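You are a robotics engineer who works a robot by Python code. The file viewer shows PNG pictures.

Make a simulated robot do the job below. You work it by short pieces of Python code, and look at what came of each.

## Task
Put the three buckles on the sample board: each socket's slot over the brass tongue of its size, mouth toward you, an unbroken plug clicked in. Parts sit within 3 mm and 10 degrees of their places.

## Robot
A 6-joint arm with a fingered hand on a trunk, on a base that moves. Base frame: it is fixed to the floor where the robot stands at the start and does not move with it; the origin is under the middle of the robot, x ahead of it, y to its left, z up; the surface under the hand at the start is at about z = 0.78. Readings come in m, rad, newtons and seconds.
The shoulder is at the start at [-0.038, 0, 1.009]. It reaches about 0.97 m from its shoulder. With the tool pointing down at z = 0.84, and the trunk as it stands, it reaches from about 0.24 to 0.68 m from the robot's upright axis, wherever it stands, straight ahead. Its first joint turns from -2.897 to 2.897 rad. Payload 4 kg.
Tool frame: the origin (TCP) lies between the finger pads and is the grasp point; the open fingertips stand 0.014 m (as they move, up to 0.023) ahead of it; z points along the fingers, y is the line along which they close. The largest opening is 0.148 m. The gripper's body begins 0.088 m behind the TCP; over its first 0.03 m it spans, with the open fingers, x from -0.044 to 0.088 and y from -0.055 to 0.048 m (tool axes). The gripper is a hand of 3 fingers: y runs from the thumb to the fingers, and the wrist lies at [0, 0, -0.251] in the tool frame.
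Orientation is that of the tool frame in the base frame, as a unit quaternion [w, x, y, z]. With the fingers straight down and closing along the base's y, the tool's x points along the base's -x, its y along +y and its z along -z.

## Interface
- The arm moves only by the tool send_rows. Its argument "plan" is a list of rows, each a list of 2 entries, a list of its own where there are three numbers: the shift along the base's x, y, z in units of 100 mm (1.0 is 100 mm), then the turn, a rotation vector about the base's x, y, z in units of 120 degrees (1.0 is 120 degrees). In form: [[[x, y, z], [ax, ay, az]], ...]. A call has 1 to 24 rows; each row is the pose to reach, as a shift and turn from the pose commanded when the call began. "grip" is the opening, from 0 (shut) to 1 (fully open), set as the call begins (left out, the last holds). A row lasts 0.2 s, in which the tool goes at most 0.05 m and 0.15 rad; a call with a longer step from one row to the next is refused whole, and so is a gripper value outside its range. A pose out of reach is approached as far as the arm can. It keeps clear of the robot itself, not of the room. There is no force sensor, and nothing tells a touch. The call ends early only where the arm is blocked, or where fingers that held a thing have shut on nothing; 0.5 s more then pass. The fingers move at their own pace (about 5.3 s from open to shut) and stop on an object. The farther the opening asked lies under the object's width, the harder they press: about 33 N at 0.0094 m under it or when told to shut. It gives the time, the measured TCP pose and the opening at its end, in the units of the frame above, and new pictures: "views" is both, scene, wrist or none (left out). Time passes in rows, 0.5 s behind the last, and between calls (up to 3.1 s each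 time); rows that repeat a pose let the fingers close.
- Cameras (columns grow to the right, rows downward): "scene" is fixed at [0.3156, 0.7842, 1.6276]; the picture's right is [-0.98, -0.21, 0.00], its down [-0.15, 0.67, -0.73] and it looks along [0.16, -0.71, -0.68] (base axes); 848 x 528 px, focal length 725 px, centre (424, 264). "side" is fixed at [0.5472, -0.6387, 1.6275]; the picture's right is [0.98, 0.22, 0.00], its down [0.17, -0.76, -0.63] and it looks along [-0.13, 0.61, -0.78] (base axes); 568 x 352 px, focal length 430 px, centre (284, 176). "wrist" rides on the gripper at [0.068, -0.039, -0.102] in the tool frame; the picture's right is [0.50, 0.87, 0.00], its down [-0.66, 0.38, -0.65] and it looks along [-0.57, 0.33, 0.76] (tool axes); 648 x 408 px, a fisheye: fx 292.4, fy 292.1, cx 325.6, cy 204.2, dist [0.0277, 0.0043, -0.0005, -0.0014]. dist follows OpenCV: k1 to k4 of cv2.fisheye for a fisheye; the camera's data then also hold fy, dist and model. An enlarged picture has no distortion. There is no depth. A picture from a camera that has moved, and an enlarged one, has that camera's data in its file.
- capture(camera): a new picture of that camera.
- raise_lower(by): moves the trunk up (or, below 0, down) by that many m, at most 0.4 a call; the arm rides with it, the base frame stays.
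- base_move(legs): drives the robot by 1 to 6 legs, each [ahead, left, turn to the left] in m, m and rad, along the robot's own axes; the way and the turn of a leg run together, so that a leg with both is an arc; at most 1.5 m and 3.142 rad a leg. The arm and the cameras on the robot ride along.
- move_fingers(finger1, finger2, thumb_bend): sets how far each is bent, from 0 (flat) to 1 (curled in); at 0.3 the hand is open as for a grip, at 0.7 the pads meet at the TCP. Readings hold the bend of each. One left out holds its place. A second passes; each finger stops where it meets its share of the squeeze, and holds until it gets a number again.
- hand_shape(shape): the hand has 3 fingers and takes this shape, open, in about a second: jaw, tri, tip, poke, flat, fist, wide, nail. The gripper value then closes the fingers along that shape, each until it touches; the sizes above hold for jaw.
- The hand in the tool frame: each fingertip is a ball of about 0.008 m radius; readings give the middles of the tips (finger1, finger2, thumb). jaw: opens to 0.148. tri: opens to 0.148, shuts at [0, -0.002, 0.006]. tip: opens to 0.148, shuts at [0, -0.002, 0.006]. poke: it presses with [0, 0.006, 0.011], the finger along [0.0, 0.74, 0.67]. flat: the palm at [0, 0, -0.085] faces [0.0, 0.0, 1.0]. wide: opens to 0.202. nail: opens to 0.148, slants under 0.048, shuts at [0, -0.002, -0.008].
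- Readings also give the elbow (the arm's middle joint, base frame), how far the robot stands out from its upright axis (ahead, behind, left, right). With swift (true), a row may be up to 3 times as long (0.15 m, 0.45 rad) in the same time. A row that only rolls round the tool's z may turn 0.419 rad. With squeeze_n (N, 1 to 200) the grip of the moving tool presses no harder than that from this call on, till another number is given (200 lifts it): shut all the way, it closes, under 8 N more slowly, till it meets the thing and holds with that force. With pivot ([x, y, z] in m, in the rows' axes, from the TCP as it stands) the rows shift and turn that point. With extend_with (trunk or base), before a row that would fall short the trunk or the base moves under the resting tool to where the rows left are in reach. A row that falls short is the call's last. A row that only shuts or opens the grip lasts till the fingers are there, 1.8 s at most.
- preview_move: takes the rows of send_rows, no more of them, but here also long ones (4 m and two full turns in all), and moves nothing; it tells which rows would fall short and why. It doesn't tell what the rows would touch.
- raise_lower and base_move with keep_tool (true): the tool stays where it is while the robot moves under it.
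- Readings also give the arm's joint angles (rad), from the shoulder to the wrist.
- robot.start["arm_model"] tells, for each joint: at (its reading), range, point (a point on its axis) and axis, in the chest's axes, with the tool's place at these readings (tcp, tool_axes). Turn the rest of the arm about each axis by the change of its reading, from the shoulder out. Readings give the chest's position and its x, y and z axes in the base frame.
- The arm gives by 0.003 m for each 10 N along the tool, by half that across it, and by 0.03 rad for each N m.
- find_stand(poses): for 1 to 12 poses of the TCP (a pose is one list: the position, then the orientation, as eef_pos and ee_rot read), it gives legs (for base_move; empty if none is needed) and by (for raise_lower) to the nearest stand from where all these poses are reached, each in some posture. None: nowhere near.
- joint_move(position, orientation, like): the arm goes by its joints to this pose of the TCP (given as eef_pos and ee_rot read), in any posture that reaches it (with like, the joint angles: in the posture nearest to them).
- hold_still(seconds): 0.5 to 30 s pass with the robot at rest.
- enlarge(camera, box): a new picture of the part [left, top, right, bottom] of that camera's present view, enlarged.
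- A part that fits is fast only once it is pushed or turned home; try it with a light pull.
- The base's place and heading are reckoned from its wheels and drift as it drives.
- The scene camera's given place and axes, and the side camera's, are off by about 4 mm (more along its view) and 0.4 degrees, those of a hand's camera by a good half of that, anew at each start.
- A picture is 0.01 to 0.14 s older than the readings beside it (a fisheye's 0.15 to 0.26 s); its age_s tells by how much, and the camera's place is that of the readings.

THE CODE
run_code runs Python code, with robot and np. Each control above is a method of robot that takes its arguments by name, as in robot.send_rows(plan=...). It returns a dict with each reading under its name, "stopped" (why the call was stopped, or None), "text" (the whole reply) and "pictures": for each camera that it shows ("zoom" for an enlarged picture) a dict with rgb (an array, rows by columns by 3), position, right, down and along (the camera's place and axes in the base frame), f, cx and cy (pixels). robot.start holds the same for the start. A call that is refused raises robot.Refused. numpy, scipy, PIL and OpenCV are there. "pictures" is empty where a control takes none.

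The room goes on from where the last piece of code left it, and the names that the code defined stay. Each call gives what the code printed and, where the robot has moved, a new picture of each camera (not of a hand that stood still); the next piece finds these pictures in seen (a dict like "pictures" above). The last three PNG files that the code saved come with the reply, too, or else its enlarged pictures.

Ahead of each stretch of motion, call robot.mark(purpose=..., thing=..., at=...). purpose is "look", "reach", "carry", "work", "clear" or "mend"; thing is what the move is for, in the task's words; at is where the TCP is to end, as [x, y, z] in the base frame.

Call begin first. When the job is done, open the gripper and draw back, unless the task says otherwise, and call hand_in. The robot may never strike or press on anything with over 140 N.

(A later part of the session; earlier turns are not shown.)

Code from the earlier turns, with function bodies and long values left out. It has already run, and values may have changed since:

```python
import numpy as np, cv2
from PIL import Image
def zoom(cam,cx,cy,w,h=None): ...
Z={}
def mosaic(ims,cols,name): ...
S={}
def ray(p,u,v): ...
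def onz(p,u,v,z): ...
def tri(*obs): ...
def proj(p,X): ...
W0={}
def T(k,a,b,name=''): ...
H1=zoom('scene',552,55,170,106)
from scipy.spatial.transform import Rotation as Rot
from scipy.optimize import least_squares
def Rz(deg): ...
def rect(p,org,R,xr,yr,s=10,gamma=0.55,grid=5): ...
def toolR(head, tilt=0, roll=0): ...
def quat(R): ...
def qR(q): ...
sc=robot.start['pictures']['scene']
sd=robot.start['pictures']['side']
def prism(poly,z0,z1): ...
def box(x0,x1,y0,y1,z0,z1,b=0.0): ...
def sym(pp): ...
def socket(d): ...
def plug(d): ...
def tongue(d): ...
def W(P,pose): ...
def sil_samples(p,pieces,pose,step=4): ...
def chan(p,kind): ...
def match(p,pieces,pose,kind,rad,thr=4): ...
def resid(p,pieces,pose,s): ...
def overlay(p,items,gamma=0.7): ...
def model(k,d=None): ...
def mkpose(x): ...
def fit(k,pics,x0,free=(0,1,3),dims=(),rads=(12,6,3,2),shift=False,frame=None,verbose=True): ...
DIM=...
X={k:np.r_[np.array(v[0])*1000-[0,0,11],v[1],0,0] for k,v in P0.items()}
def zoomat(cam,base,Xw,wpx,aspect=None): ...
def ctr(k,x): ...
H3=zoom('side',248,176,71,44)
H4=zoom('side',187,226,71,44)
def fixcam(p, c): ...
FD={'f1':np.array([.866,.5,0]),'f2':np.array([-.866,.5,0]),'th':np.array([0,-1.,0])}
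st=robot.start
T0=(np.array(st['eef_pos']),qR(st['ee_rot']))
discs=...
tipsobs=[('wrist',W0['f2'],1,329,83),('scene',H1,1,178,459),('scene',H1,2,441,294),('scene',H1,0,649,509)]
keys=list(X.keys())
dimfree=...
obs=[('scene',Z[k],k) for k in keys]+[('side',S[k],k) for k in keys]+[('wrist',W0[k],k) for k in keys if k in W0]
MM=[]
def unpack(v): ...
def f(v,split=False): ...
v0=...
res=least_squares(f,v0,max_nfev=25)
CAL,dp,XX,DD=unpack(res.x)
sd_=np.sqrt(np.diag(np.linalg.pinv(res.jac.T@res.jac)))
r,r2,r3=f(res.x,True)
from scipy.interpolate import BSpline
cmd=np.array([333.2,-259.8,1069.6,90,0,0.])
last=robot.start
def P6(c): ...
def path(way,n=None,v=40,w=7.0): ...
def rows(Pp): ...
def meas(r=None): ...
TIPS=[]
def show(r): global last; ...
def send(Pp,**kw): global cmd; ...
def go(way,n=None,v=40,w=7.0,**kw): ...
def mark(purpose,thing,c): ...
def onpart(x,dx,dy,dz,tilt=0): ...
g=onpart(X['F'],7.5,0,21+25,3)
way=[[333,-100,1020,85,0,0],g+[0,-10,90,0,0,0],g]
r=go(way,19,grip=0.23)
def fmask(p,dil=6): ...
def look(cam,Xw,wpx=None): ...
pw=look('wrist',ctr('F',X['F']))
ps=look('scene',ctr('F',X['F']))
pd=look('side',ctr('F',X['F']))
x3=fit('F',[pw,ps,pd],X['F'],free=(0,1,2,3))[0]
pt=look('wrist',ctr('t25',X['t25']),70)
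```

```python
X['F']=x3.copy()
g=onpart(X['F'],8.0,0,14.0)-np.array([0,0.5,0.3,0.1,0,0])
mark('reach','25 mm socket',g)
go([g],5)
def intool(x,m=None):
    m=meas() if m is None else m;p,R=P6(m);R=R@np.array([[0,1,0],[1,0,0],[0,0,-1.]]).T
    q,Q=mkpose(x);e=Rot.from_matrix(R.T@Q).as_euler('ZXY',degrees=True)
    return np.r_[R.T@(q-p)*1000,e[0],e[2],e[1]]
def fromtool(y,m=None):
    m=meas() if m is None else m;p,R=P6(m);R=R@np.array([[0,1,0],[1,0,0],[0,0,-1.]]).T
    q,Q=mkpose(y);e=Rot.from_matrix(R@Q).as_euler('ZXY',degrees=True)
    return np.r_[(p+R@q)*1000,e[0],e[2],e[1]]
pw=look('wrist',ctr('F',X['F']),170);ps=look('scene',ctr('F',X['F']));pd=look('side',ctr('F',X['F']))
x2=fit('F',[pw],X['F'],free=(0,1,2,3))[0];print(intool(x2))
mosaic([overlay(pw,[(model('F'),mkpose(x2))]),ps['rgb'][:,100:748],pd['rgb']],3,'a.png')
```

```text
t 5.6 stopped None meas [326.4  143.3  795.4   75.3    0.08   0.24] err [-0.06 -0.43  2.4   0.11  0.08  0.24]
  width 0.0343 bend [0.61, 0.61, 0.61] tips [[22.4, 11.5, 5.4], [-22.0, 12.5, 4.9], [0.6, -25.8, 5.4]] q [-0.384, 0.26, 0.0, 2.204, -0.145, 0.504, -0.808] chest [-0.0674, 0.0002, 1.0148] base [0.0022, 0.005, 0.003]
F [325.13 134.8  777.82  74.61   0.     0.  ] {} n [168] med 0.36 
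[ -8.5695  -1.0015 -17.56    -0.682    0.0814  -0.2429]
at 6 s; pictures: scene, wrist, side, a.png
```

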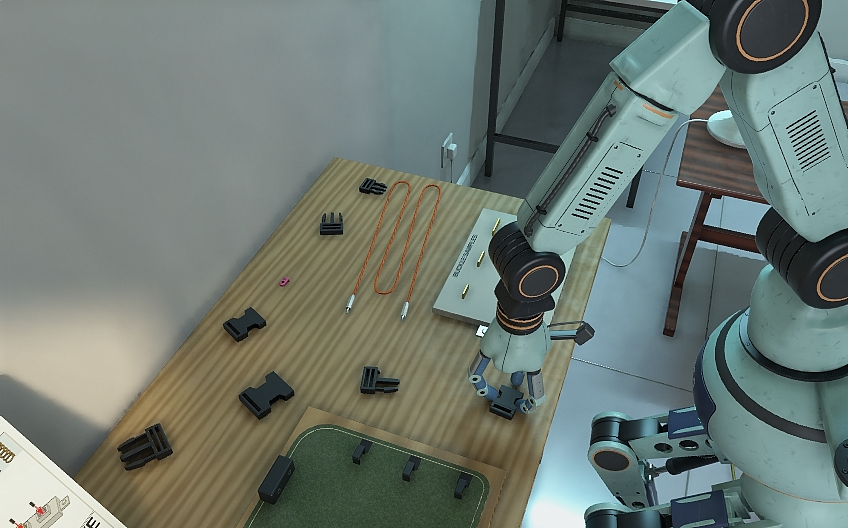

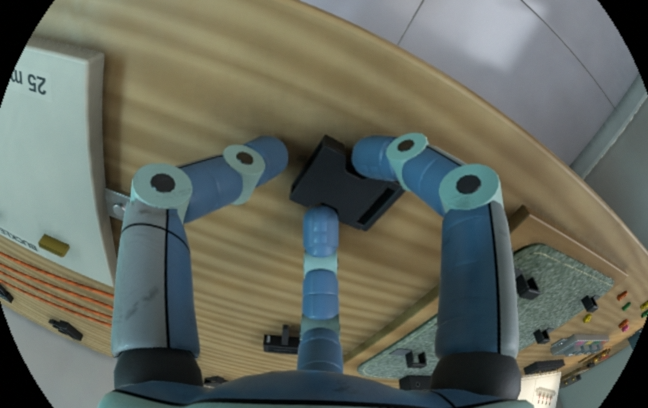

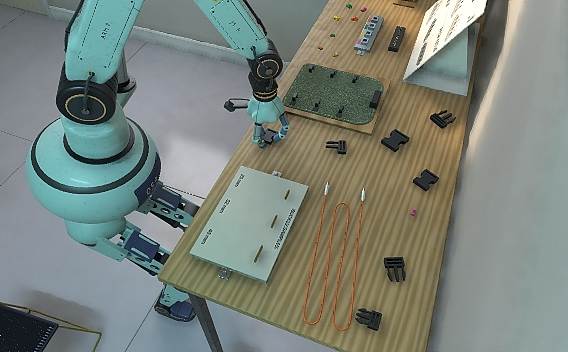

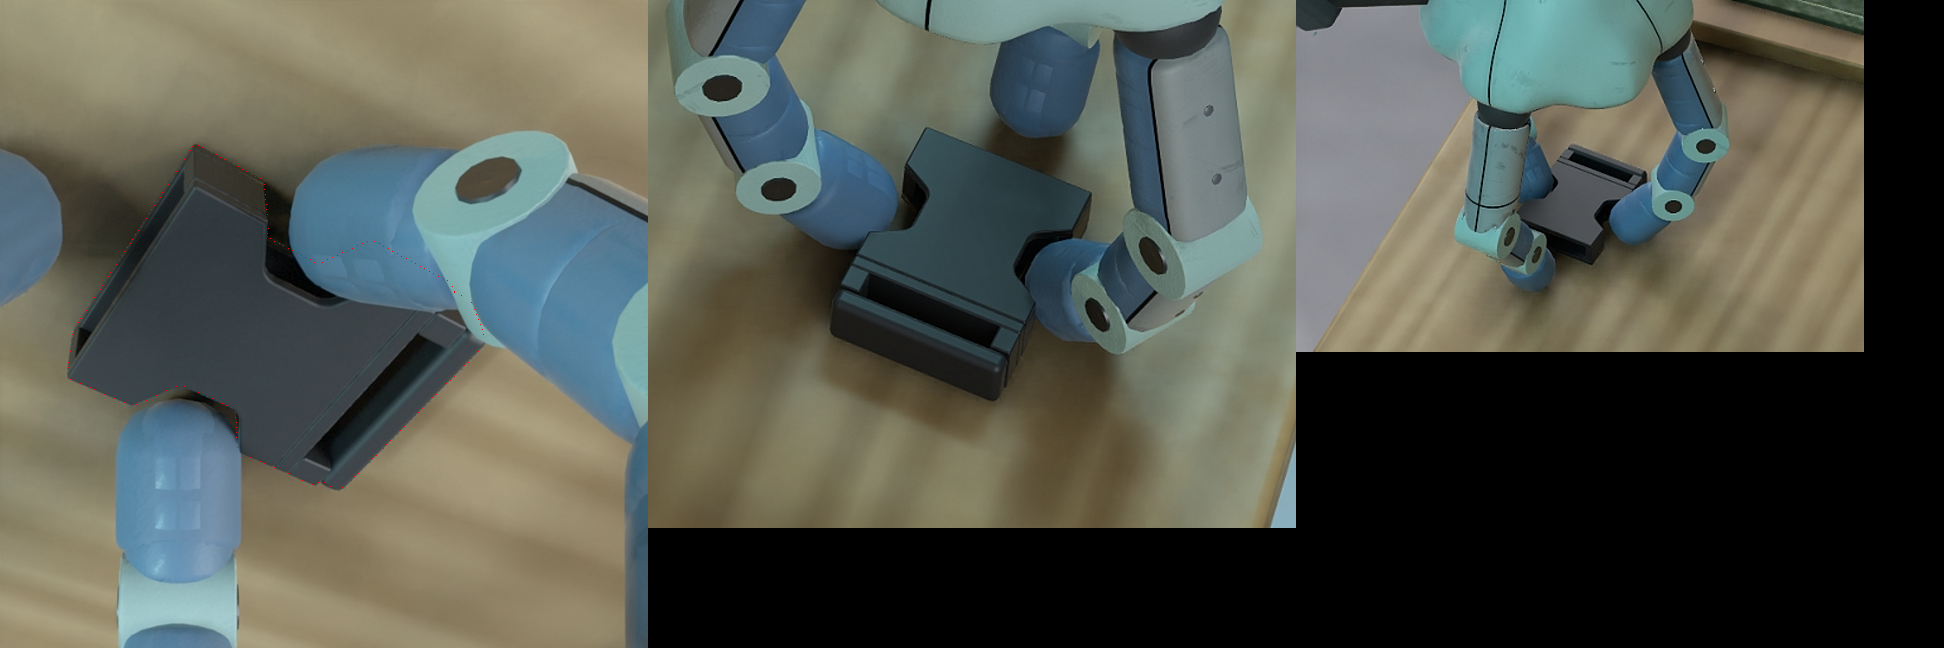

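```python
x3=fit('F',[ps,pd],X['F'],free=(0,1,2,3,4,5))[0]
x3=fit('F',[ps,pd],X['F'],free=(0,1,3))[0];print(intool(x3))
x2=fit('F',[pw],X['F'],free=(0,1,2,3,4,5),rads=(20,12,6,3,2))[0];print(intool(x2))
x2=fit('F',[pw],X['F'],free=(0,1,3),rads=(20,12,6,3,2))[0];print(intool(x2))
c=robot.capture(camera='wrist');print(c['text']);print(c['pictures']['wrist']['position'],pw['raw']['position'],np.array(last['eef_pos'])+qR(last['ee_rot'])@[0.068,-0.039,-0.102])
pw2=look('wrist',W(np.array([[22,-18,8]]),mkpose(x3))[0],70)
ps2=look('scene',W(np.array([[22,-18,8]]),mkpose(x3))[0],70)
pd2=look('side',W(np.array([[22,-18,8]]),mkpose(x3))[0],40)
mosaic([overlay(pw2,[(model('F'),mkpose(x2))]),ps2['rgb'][:,100:748],pd2['rgb']],3,'a.png')
```

```text
F [323.97 136.93 779.24  74.69   0.01  -0.1 ] {} n [100, 38] med 0.05 
F [323.96 136.98 779.3   74.66   0.     0.  ] {} n [100, 38] med 0.23 
[ -6.7588   0.6908 -16.0905  -0.6374   0.0816  -0.2428]
F [325.17 134.82 777.78  74.55   0.04  -0.46] {} n [166] med 0.25 
[ -8.5384  -1.0378 -17.6012  -0.7489   0.1212  -0.7002]
F [324.2  133.96 779.3   75.22   0.     0.  ] {} n [100] med 0.32 
[ -9.617   -0.3108 -16.0821  -0.0742   0.084   -0.242 ]
taken
[0.2518 0.1205 0.8965] [0.2518 0.1205 0.8965] [0.2511 0.1226 0.8976]
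at 6 s; pictures: a.png
```

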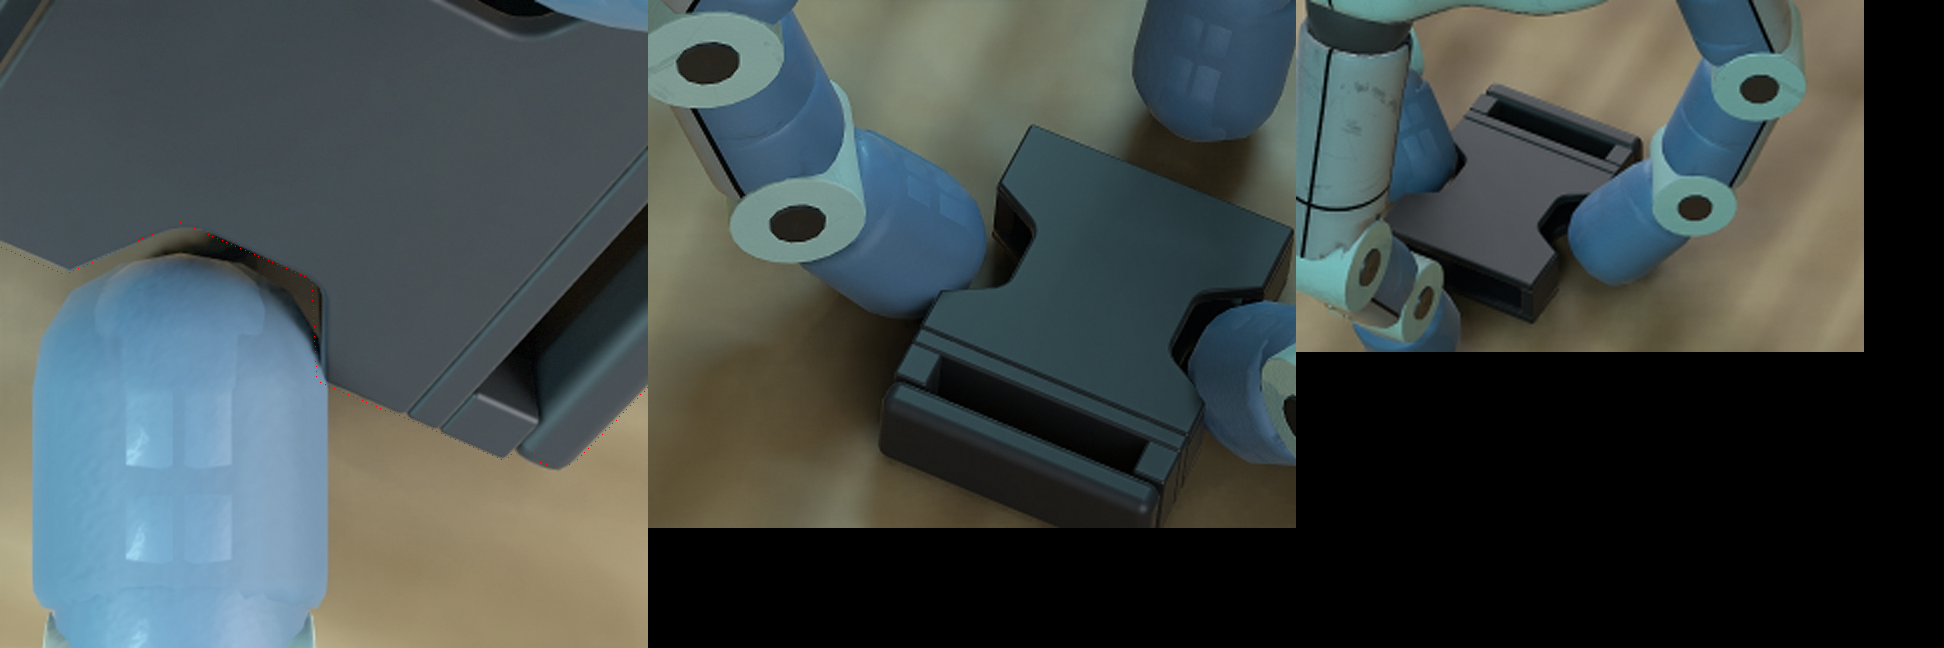

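```python
def drawballs(p,im,T,rr,z=5.7,rad=8):
    for (n,d),r_ in zip(FD.items(),rr):
        c=W((d*r_+[0,0,z])[None],T)[0];v=c-p['position'];v/=np.linalg.norm(v)
        a=np.cross(v,[1,0,0]);a/=np.linalg.norm(a);b=np.cross(v,a);t=np.linspace(0,6.28,70)
        for u,w in proj(p,c+rad/1000*(np.outer(np.cos(t),a)+np.outer(np.sin(t),b))): cv2.circle(im,(int(u),int(w)),0,(255,255,0),-1)
        u,w=proj(p,[c[0],c[1],0.7793])[0];cv2.circle(im,(int(u),int(w)),2,(255,0,0),-1)
    return im
Tm=P6(meas())
pwt=dict(pw);pwt['position']=pw['position']-np.array([1.2,-2.16,-1.5])/1000
mosaic([drawballs(pwt,overlay(pwt,[]),Tm,[25.2]*3),drawballs(ps2,overlay(ps2,[]),Tm,[25.2]*3)[:,150:798],cv2.resize(drawballs(pd2,overlay(pd2,[]),Tm,[25.2]*3)[:,50:410],None,fx=1.8,fy=1.8)],3,'a.png')
print(robot.preview_move(plan=[[[0,0,0],[0,0,0]]])['text'])
```

```text
every row is in reach
fingertips at the last pose, as now bent (base frame): [[0.308, 0.16, 0.787], [0.351, 0.15, 0.787], [0.32, 0.119, 0.787]]
at 6 s; pictures: scene, wrist, side, a.png
```

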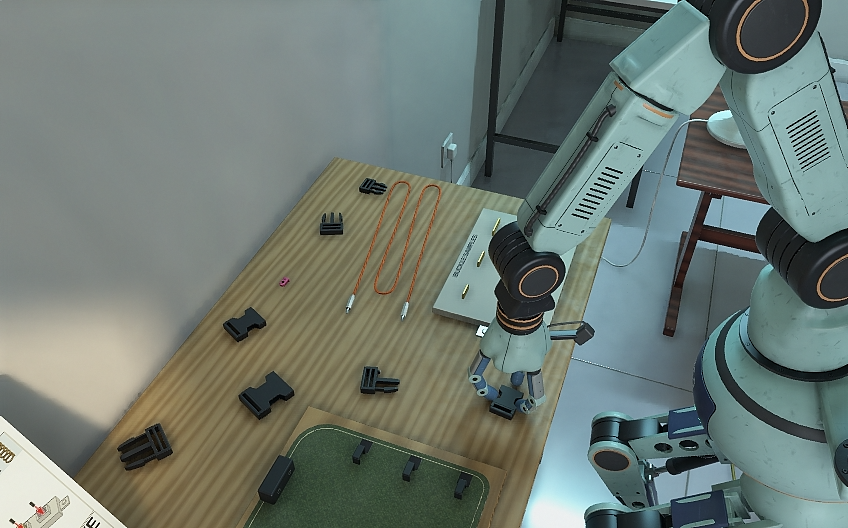

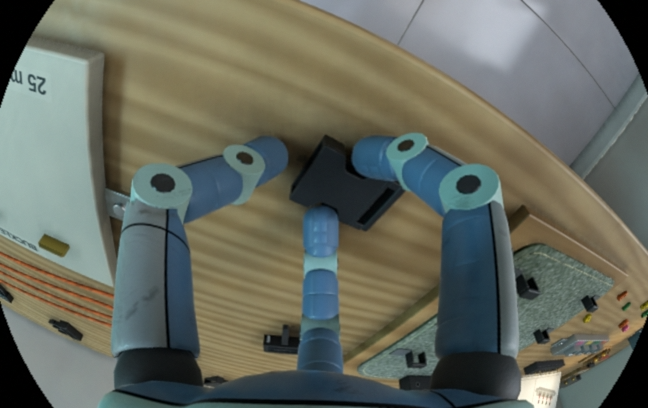

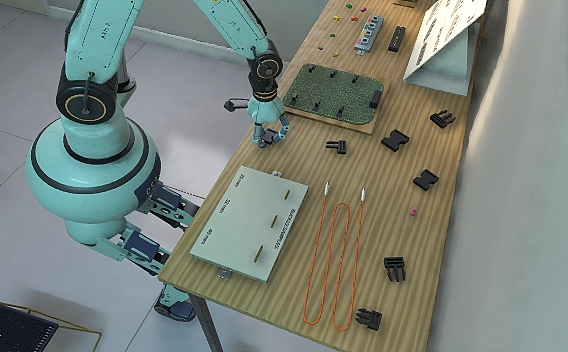

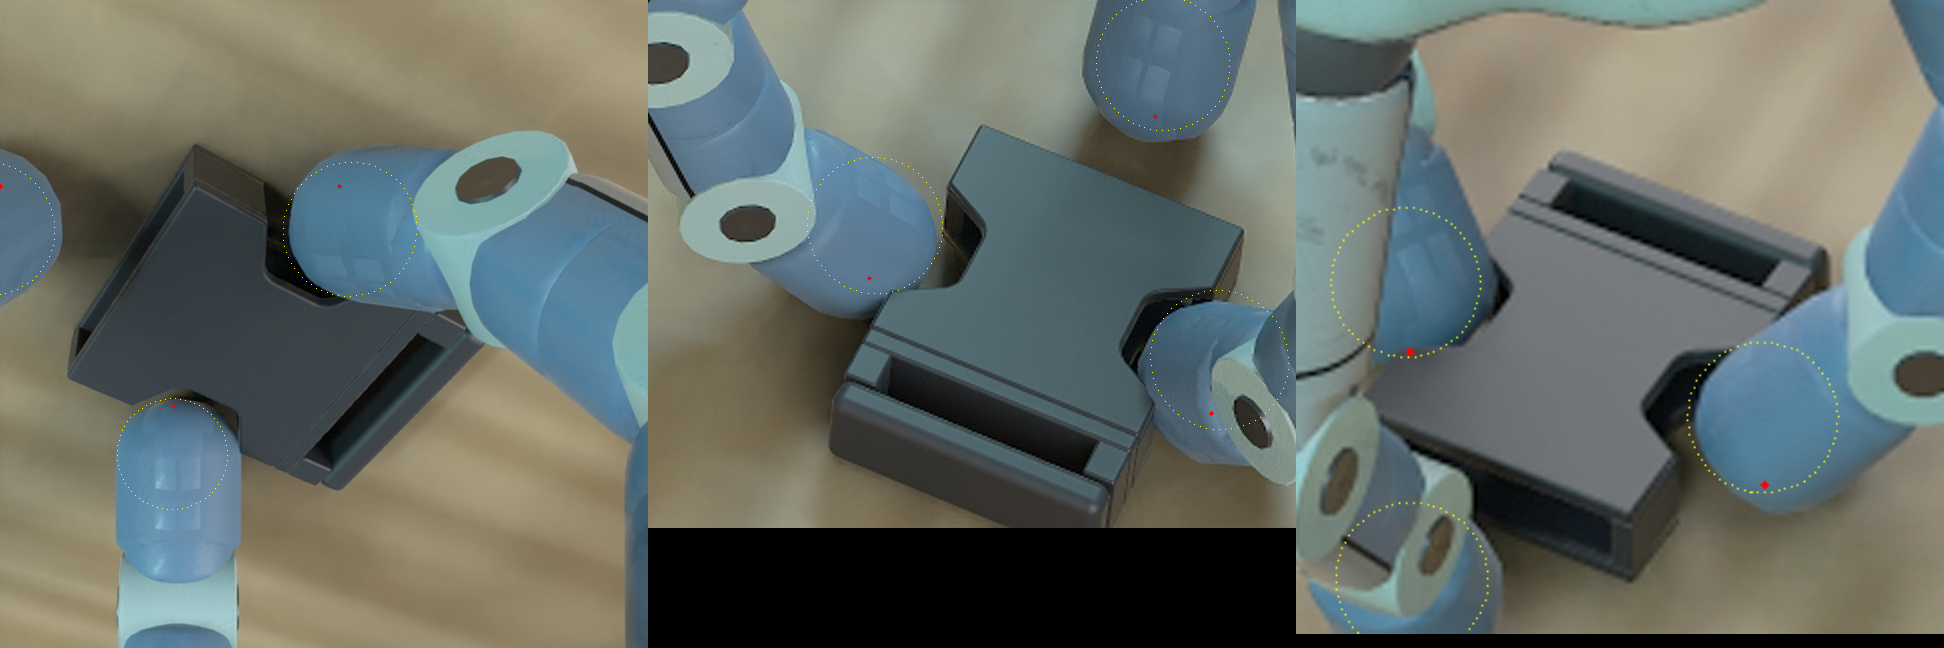

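```python
c0=fixcam(W0['t32'],CAL['wrist'])
MNT=(T0[1].T@(c0['position']-T0[0]),T0[1].T@np.c_[c0['right'],c0['down'],c0['along']]);print(MNT)
def placecam(p,c):
    T=P6(c);q=dict(p);q['position']=T[0]+T[1]@MNT[0];q['right'],q['down'],q['along']=(T[1]@MNT[1]).T;return q
pc=placecam(pw,cmd)
x2=fit('F',[pc,placecam(pw2,cmd)],X['F'],free=(0,1,2,3,4,5),rads=(20,12,6,3,2))[0]
x2=fit('F',[pc,placecam(pw2,cmd)],X['F'],free=(0,1,2,3),rads=(20,12,6,3,2))[0]
print('hand minus cmd',x3-x2,'cmd',cmd)
pt=placecam(look('wrist',ctr('t25',X['t25']),60),cmd);xt=fit('t25',[pt],X['t25'],free=(0,1,3),rads=(20,12,6,3,2))[0];print(X['t25']-xt)
```

```text
(array([ 0.0691, -0.0378, -0.101 ]), array([[ 0.5028, -0.6545, -0.5647],
       [ 0.8644,  0.3798,  0.3295],
       [-0.0012, -0.6538,  0.7567]]))
F [320.77 135.7  785.06  73.26   9.24  -2.08] {} n [106, 49] med 0.3 
F [324.18 136.34 776.98  74.55   0.     0.  ] {} n [161, 110] med 0.37 
hand minus cmd [-0.2284  0.6383  2.3252  0.1053  0.      0.    ] cmd [326.4551 143.7276 793.0026  75.1812   0.       0.    ]
t25 [420.07 -32.63 793.19  -7.78   0.     0.  ] {} n [119] med 0.4 
[ 2.0283 -0.9693  0.     -0.9751  0.      0.    ]
at 6 s; pictures: 080_zoom.png
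```

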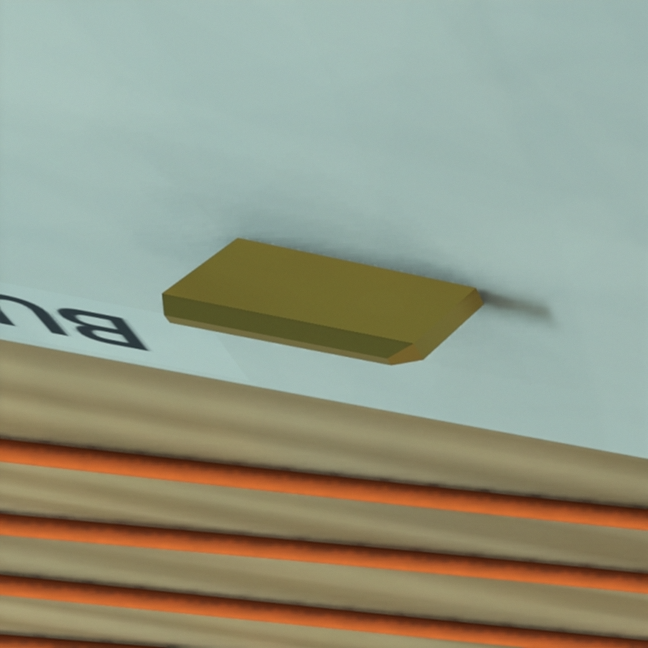

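```python
X['F']=x3.copy()
g=cmd+np.array([-0.3,-0.3,1.6,-0.3,0,0])
mark('reach','25 mm socket',g)
send([g]*5,grip=0,squeeze_n=12)
def views(k,x,w=170):
    c=ctr(k,x);return placecam(look('wrist',c,w),cmd),look('scene',c),look('side',c)
def pic3(ps_,items,name='a.png'):
    mosaic([overlay(ps_[0],items[0]),overlay(ps_[1],items[1])[:,100:748],overlay(ps_[2],items[1])],3,name)
V=views('F',X['F'])
xw=fit('F',V[:1],X['F'],free=(0,1,2,3),rads=(20,12,6,3,2))[0];xf=fit('F',V[1:],X['F'],free=(0,1,2,3,4,5))[0];print(intool(xw,cmd))
pic3(V,[[(model('F'),mkpose(xw))],[(model('F'),mkpose(xf))]])
```

```text
t 6.9 stopped None meas [326.3  142.6  795.6   75.3   -0.03   0.23] err [ 0.14 -0.83  1.    0.41 -0.03  0.23]
  width 0.0178 bend [0.65, 0.65, 0.66] tips [[15.6, 8.1, 6.0], [-16.4, 7.4, 5.8], [-0.3, -14.0, 5.3]] q [-0.384, 0.258, 0.0, 2.204, -0.145, 0.506, -0.808] chest [-0.0674, 0.0002, 1.0148] base [0.0022, 0.005, 0.003]
F [324.52 134.81 778.28  74.93   0.     0.  ] {} n [107] med 0.2 
F [325.14 134.98 779.75  75.52   0.54  -0.35] {} n [76, 38] med 0.05 
[ -8.7469  -0.6644 -16.3218   0.0535   0.       0.    ]
at 7 s; pictures: scene, wrist, side, a.png
```

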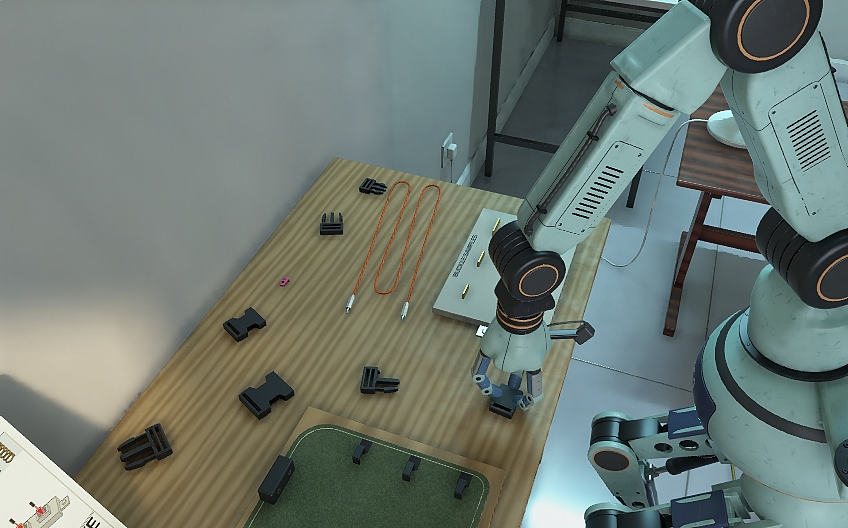

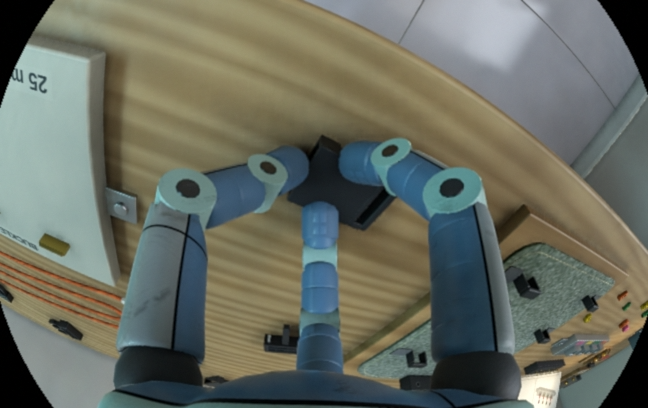

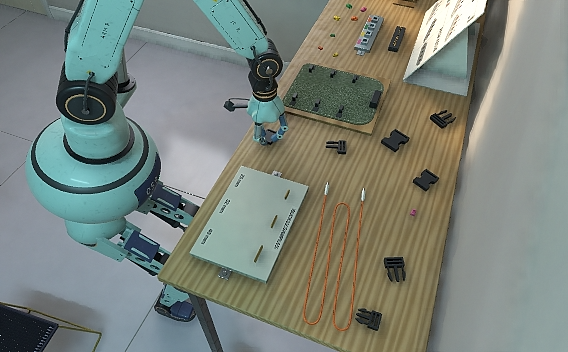

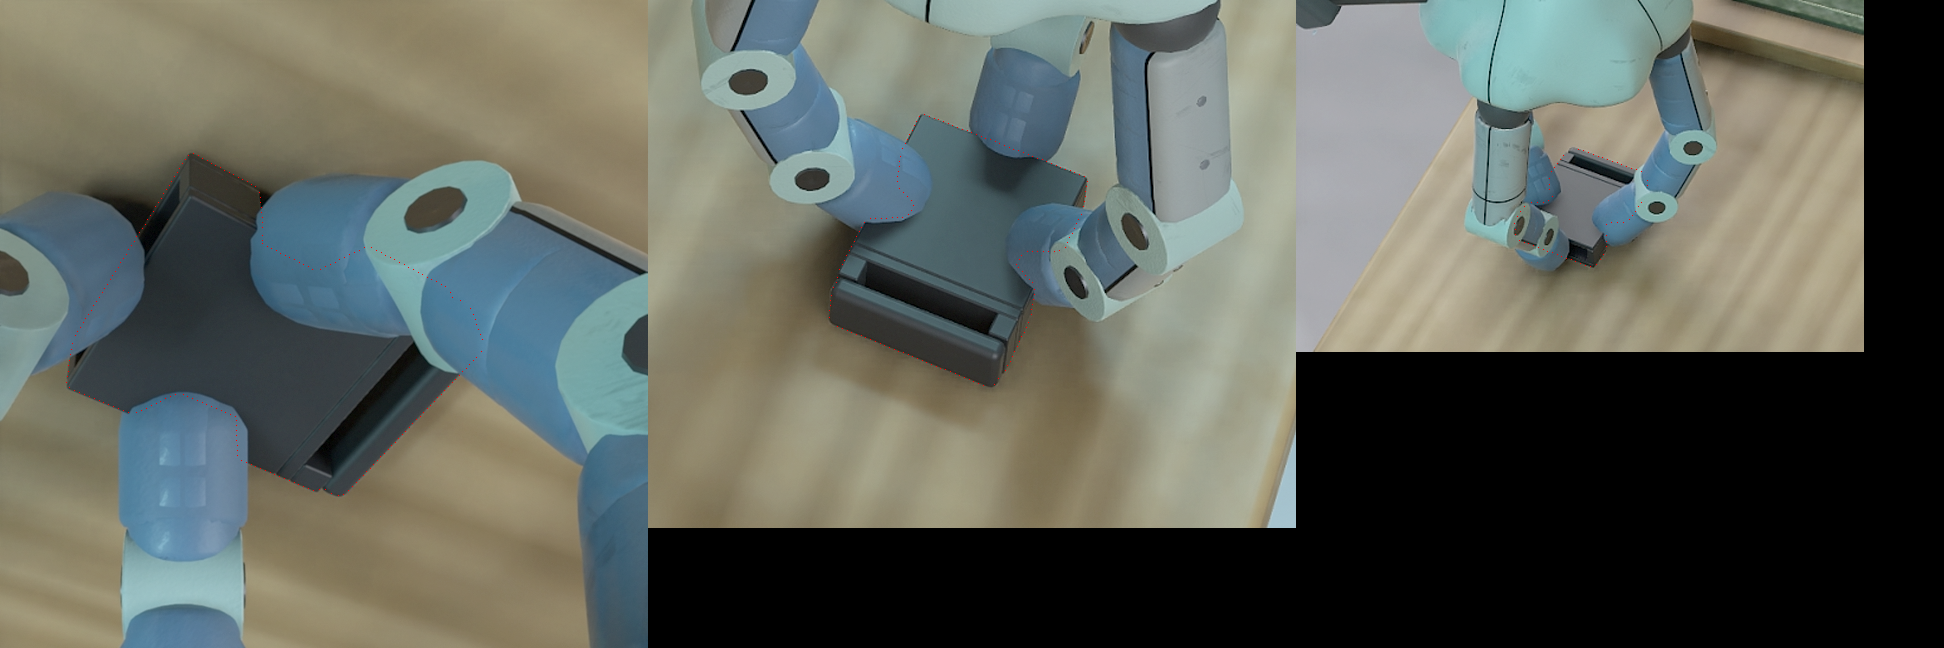

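```python
def seat(k,t,dz=0):
    xt=X[t];return np.r_[np.array(xt[:3])+Rz(xt[3])@np.array([-(DIM[k]['s0']+2.6),0,dz]),xt[3],0,0]
def toolfor(xpart,y):
    # tool pose that puts the held part (y in the tool) at xpart
    q,Q=mkpose(xpart);a,A_=mkpose(y);R=Q@A_.T;p=q-R@a;e=Rot.from_matrix(R).as_euler('ZYX',degrees=True)
    return np.r_[p*1000,e[0],-e[1],e[2]]
y=intool(xw,cmd)
mark('carry','25 mm socket',toolfor(seat('F','t25'),y))
go([cmd+[0,0,20,0,0,0],cmd+[2,-5,34,-2,0,0]],5)
V=views('F',fromtool(y,cmd))
xw=fit('F',V[:1],fromtool(y,cmd),free=(0,1,2,3),rads=(20,12,6,3,2))[0];xf=fit('F',V[1:],fromtool(y,cmd),free=(0,1,2,3,4,5))[0];print(intool(xw,cmd),intool(xf,cmd))
pic3(V,[[(model('F'),mkpose(xw))],[(model('F'),mkpose(xf))]])
```

```text
t 8.2 stopped None meas [327.6  138.2  828.4   72.98   0.21   0.15] err [-0.56 -0.23 -0.2   0.1   0.21  0.15]
  width 0.0177 bend [0.65, 0.65, 0.66] tips [[15.6, 8.1, 6.0], [-16.4, 7.4, 5.8], [-0.3, -14.0, 5.3]] q [-0.379, 0.182, 0.0, 2.194, -0.124, 0.59, -0.799] chest [-0.0674, 0.0001, 1.0148] base [0.0022, 0.005, 0.003]
F [326.21 129.81 812.33  73.26   0.     0.  ] {} n [108] med 0.17 
F [325.56 129.55 810.51  73.27   0.96  -0.21] {} n [96, 19] med 0.09 
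[ -8.8069  -0.6735 -16.2766   0.382    0.       0.    ] [ -9.2475  -0.1329 -18.0916   0.3865   0.9638  -0.2082]
at 8 s; pictures: scene, wrist, side, a.png
```

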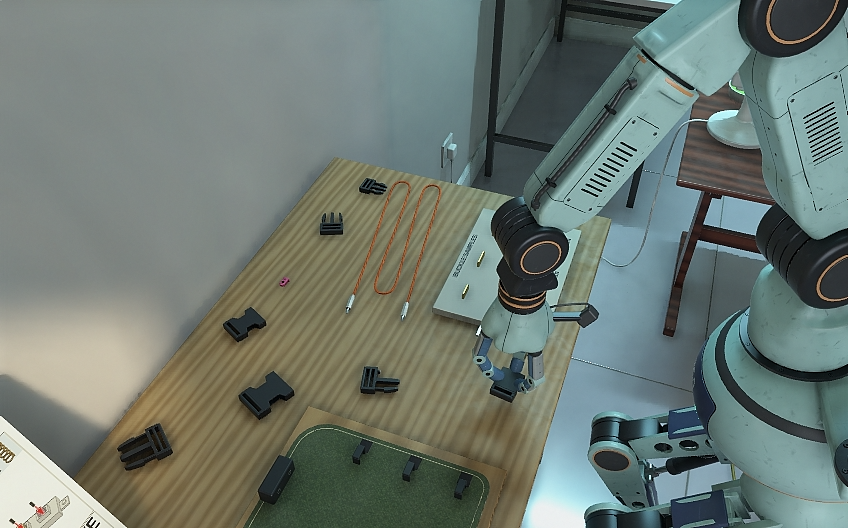

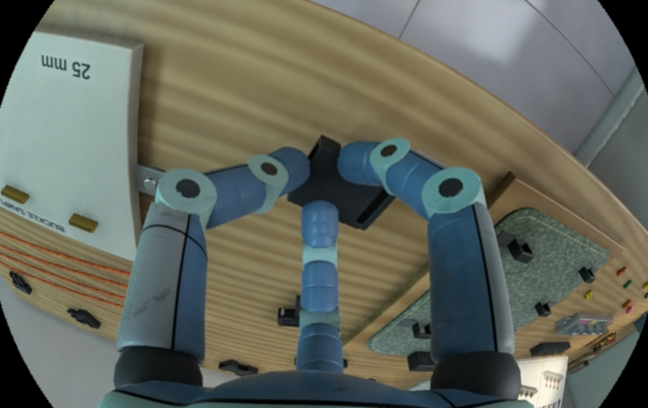

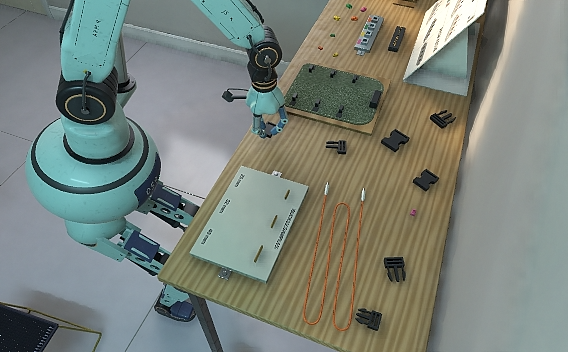

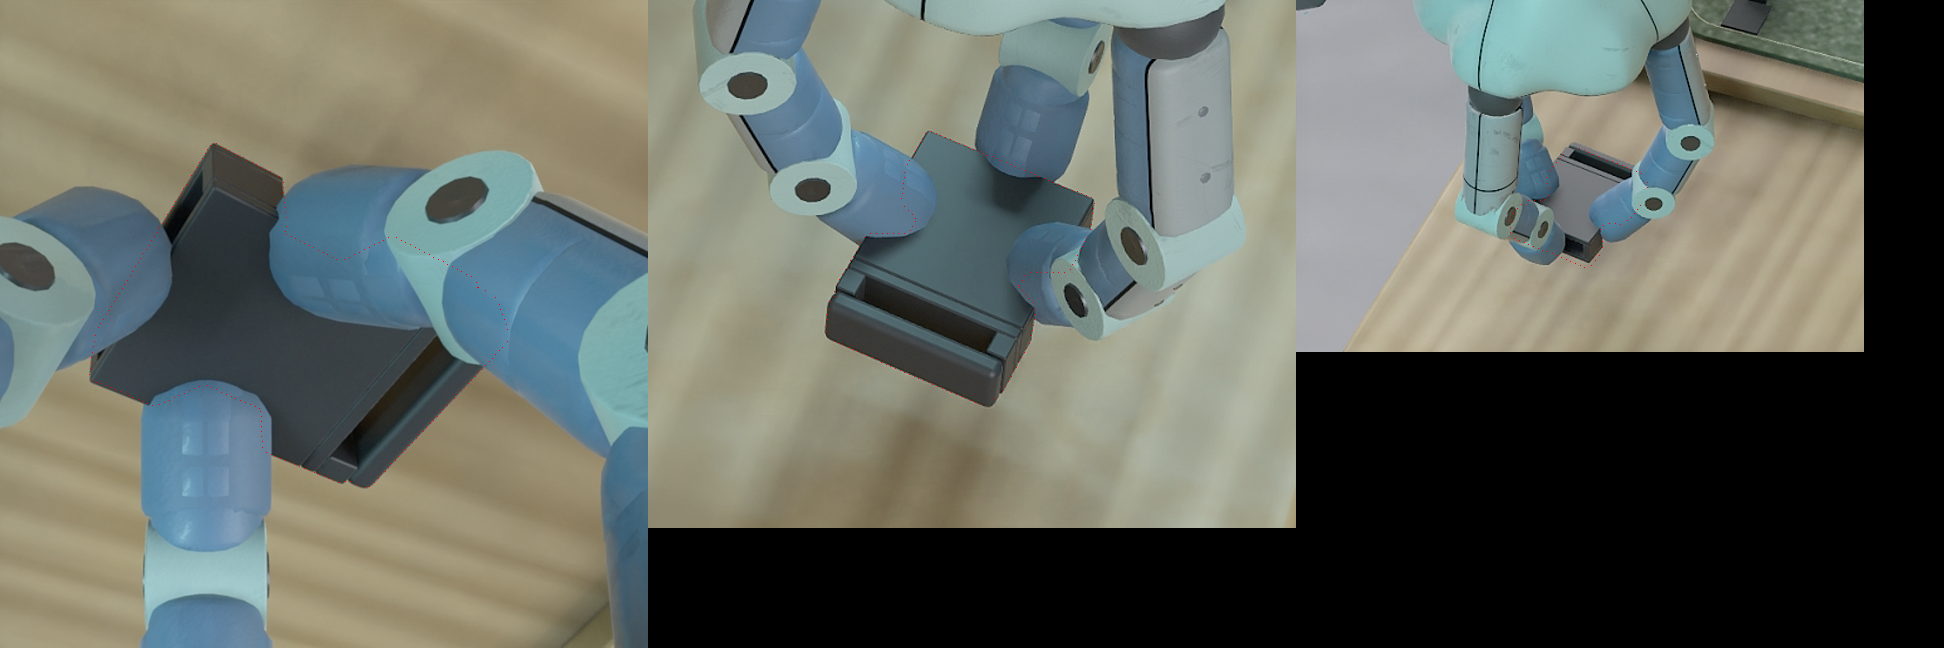

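```python
y=intool(xw,cmd)
g=toolfor(seat('F','t25',14.5),y)
go([[345,80,845,50,0,0],g+[0,10,14,3,0,0],g])
def fit2(k,V,x0,free=(0,1,2,3)):
    x=fit(k,V,x0,free=(0,1,2,3),rads=(20,14,8,4),verbose=False)[0]
    return fit(k,V,x,free=free,rads=(4,3,2))[0]
def check(k,t):
    global V,xw,xf
    x0=fromtool(y,cmd);V=views(k,x0)
    xw=fit2(k,V[:1],x0);xf=fit2(k,V[1:],x0,(0,1,2,3,4,5));print('in tool',intool(xw,cmd),intool(xf,cmd))
    s=W(np.array([[DIM[k]['s0']+2.6,0,0]]),mkpose(xf))[0]*1000
    e=np.r_[Rz(X[t][3]).T@(s-X[t][:3]),xf[3]-X[t][3]];print('slot vs tongue',e)
    tt=(model(t),mkpose(X[t]))
    pic3(V,[[(model(k),mkpose(xw)),tt],[(model(k),mkpose(xf)),tt]]);return e
e=check('F','t25')
```

```text
t 11.5 stopped None meas [392.5  -28.4  824.1   -9.08  -0.25   0.06] err [-0.25  0.06  0.14  0.05 -0.25  0.06]
  width 0.0173 bend [0.65, 0.65, 0.66] tips [[15.3, 9.2, 5.4], [-16.6, 9.3, 5.8], [-0.3, -14.0, 5.3]] q [0.072, 0.253, 0.0, 2.059, 0.028, 0.637, 0.066] chest [-0.0673, 0.0002, 1.0148] base [0.0022, 0.005, 0.003]
F [384.38 -28.12 807.18  -9.19   0.     0.  ] {} n [107] med 0.25 
F [383.86 -26.37 808.    -9.79   2.02   0.5 ] {} n [47, 41] med 0.22 
in tool [ -8.3168  -0.9942 -16.7812  -0.0557   0.       0.    ] [ -9.111    0.6559 -15.9597  -0.6515   2.023    0.5049]
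slot vs tongue [-0.3253  0.6476 13.4544 -1.0335]
at 12 s; pictures: scene, wrist, side, a.png
```

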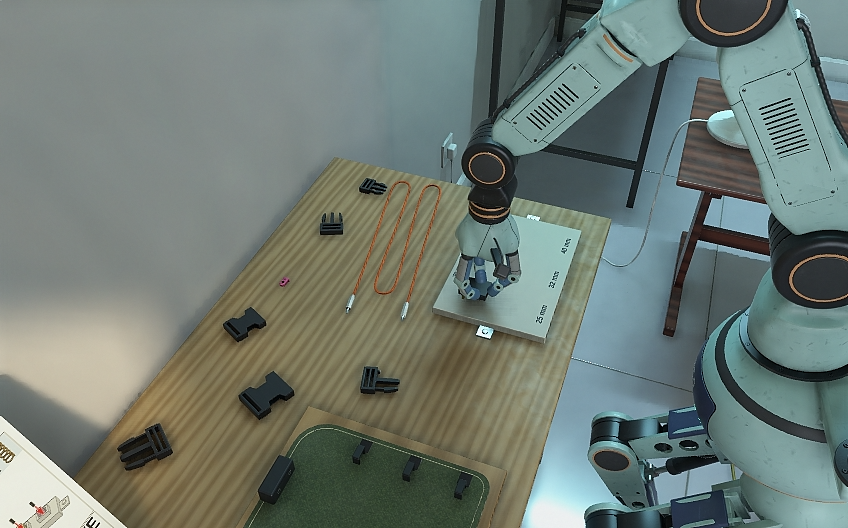

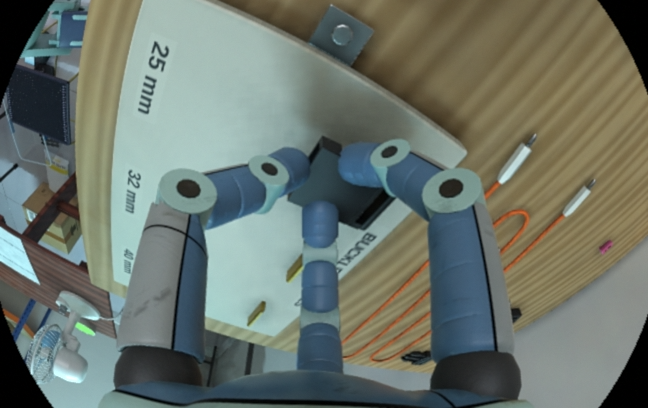

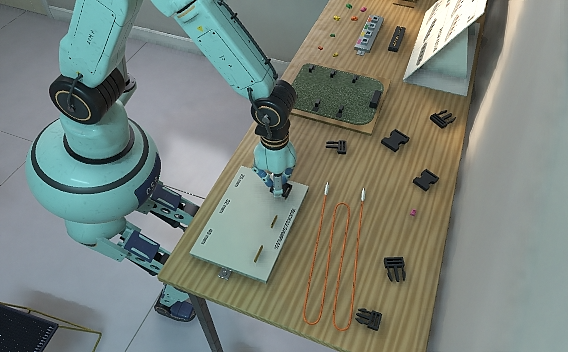

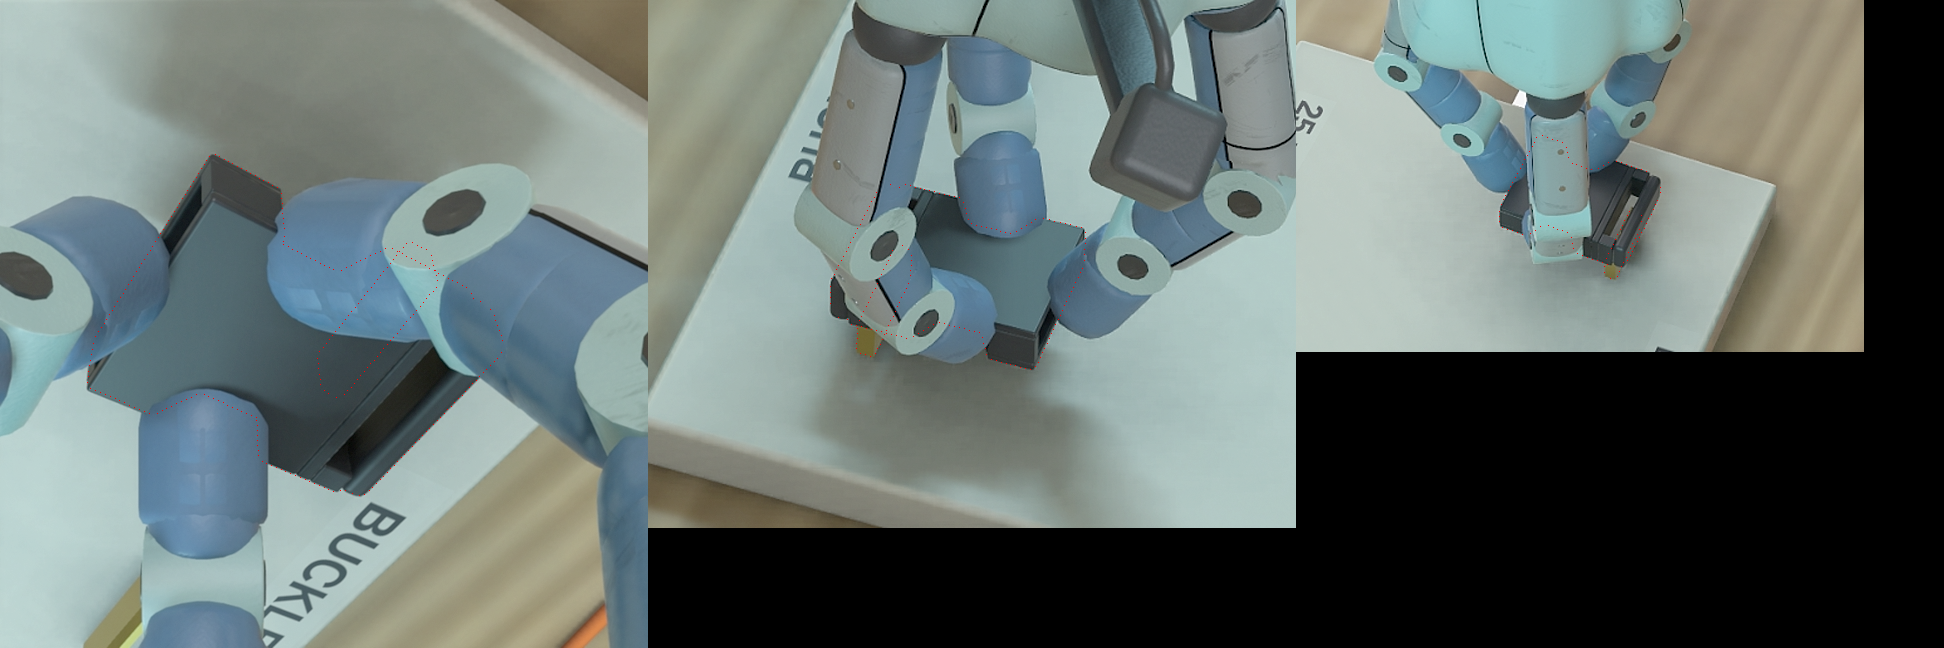

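```python
y=intool(xf,cmd);y[5]=0;y[4]=1.5
g1=toolfor(seat('F','t25',11.8),y);g2=toolfor(seat('F','t25',0.3),y);print(g1,g2)
mark('carry','25 mm socket',g2)
send([g1]+[g1+(g2-g1)*s for s in (0.15,0.35,0.62,0.87,1)])
e=check('F','t25')
```

```text
[392.4591 -29.5964 821.1808  -8.1019   1.4999  -0.0171] [392.4591 -29.5964 809.6808  -8.1019   1.4999  -0.0171]
t 13.0 stopped None meas [391.9  -30.   810.3   -8.12   1.53   0.19] err [-0.56 -0.4   0.62 -0.01  0.03  0.21]
  width 0.0174 bend [0.65, 0.65, 0.66] tips [[15.3, 9.2, 5.4], [-16.6, 9.3, 5.8], [-0.3, -14.0, 5.3]] q [0.073, 0.271, 0.0, 2.091, 0.028, 0.562, 0.047] chest [-0.0674, 0.0002, 1.0148] base [0.0022, 0.005, 0.003]
F [384.36 -28.89 794.11  -8.15   0.     0.  ] {} n [116] med 0.23 
F [384.35 -27.89 793.68  -7.86   0.15   0.27] {} n [45, 45] med 0.22 
in tool [ -8.523   -0.4365 -15.3541  -0.0506   1.4999   0.0157] [ -8.6869   0.5489 -15.7763   0.2392   1.6492   0.2887]
slot vs tongue [0.4154 0.5032 0.3938 0.898 ]
at 13 s; pictures: scene, wrist, side, a.png
```

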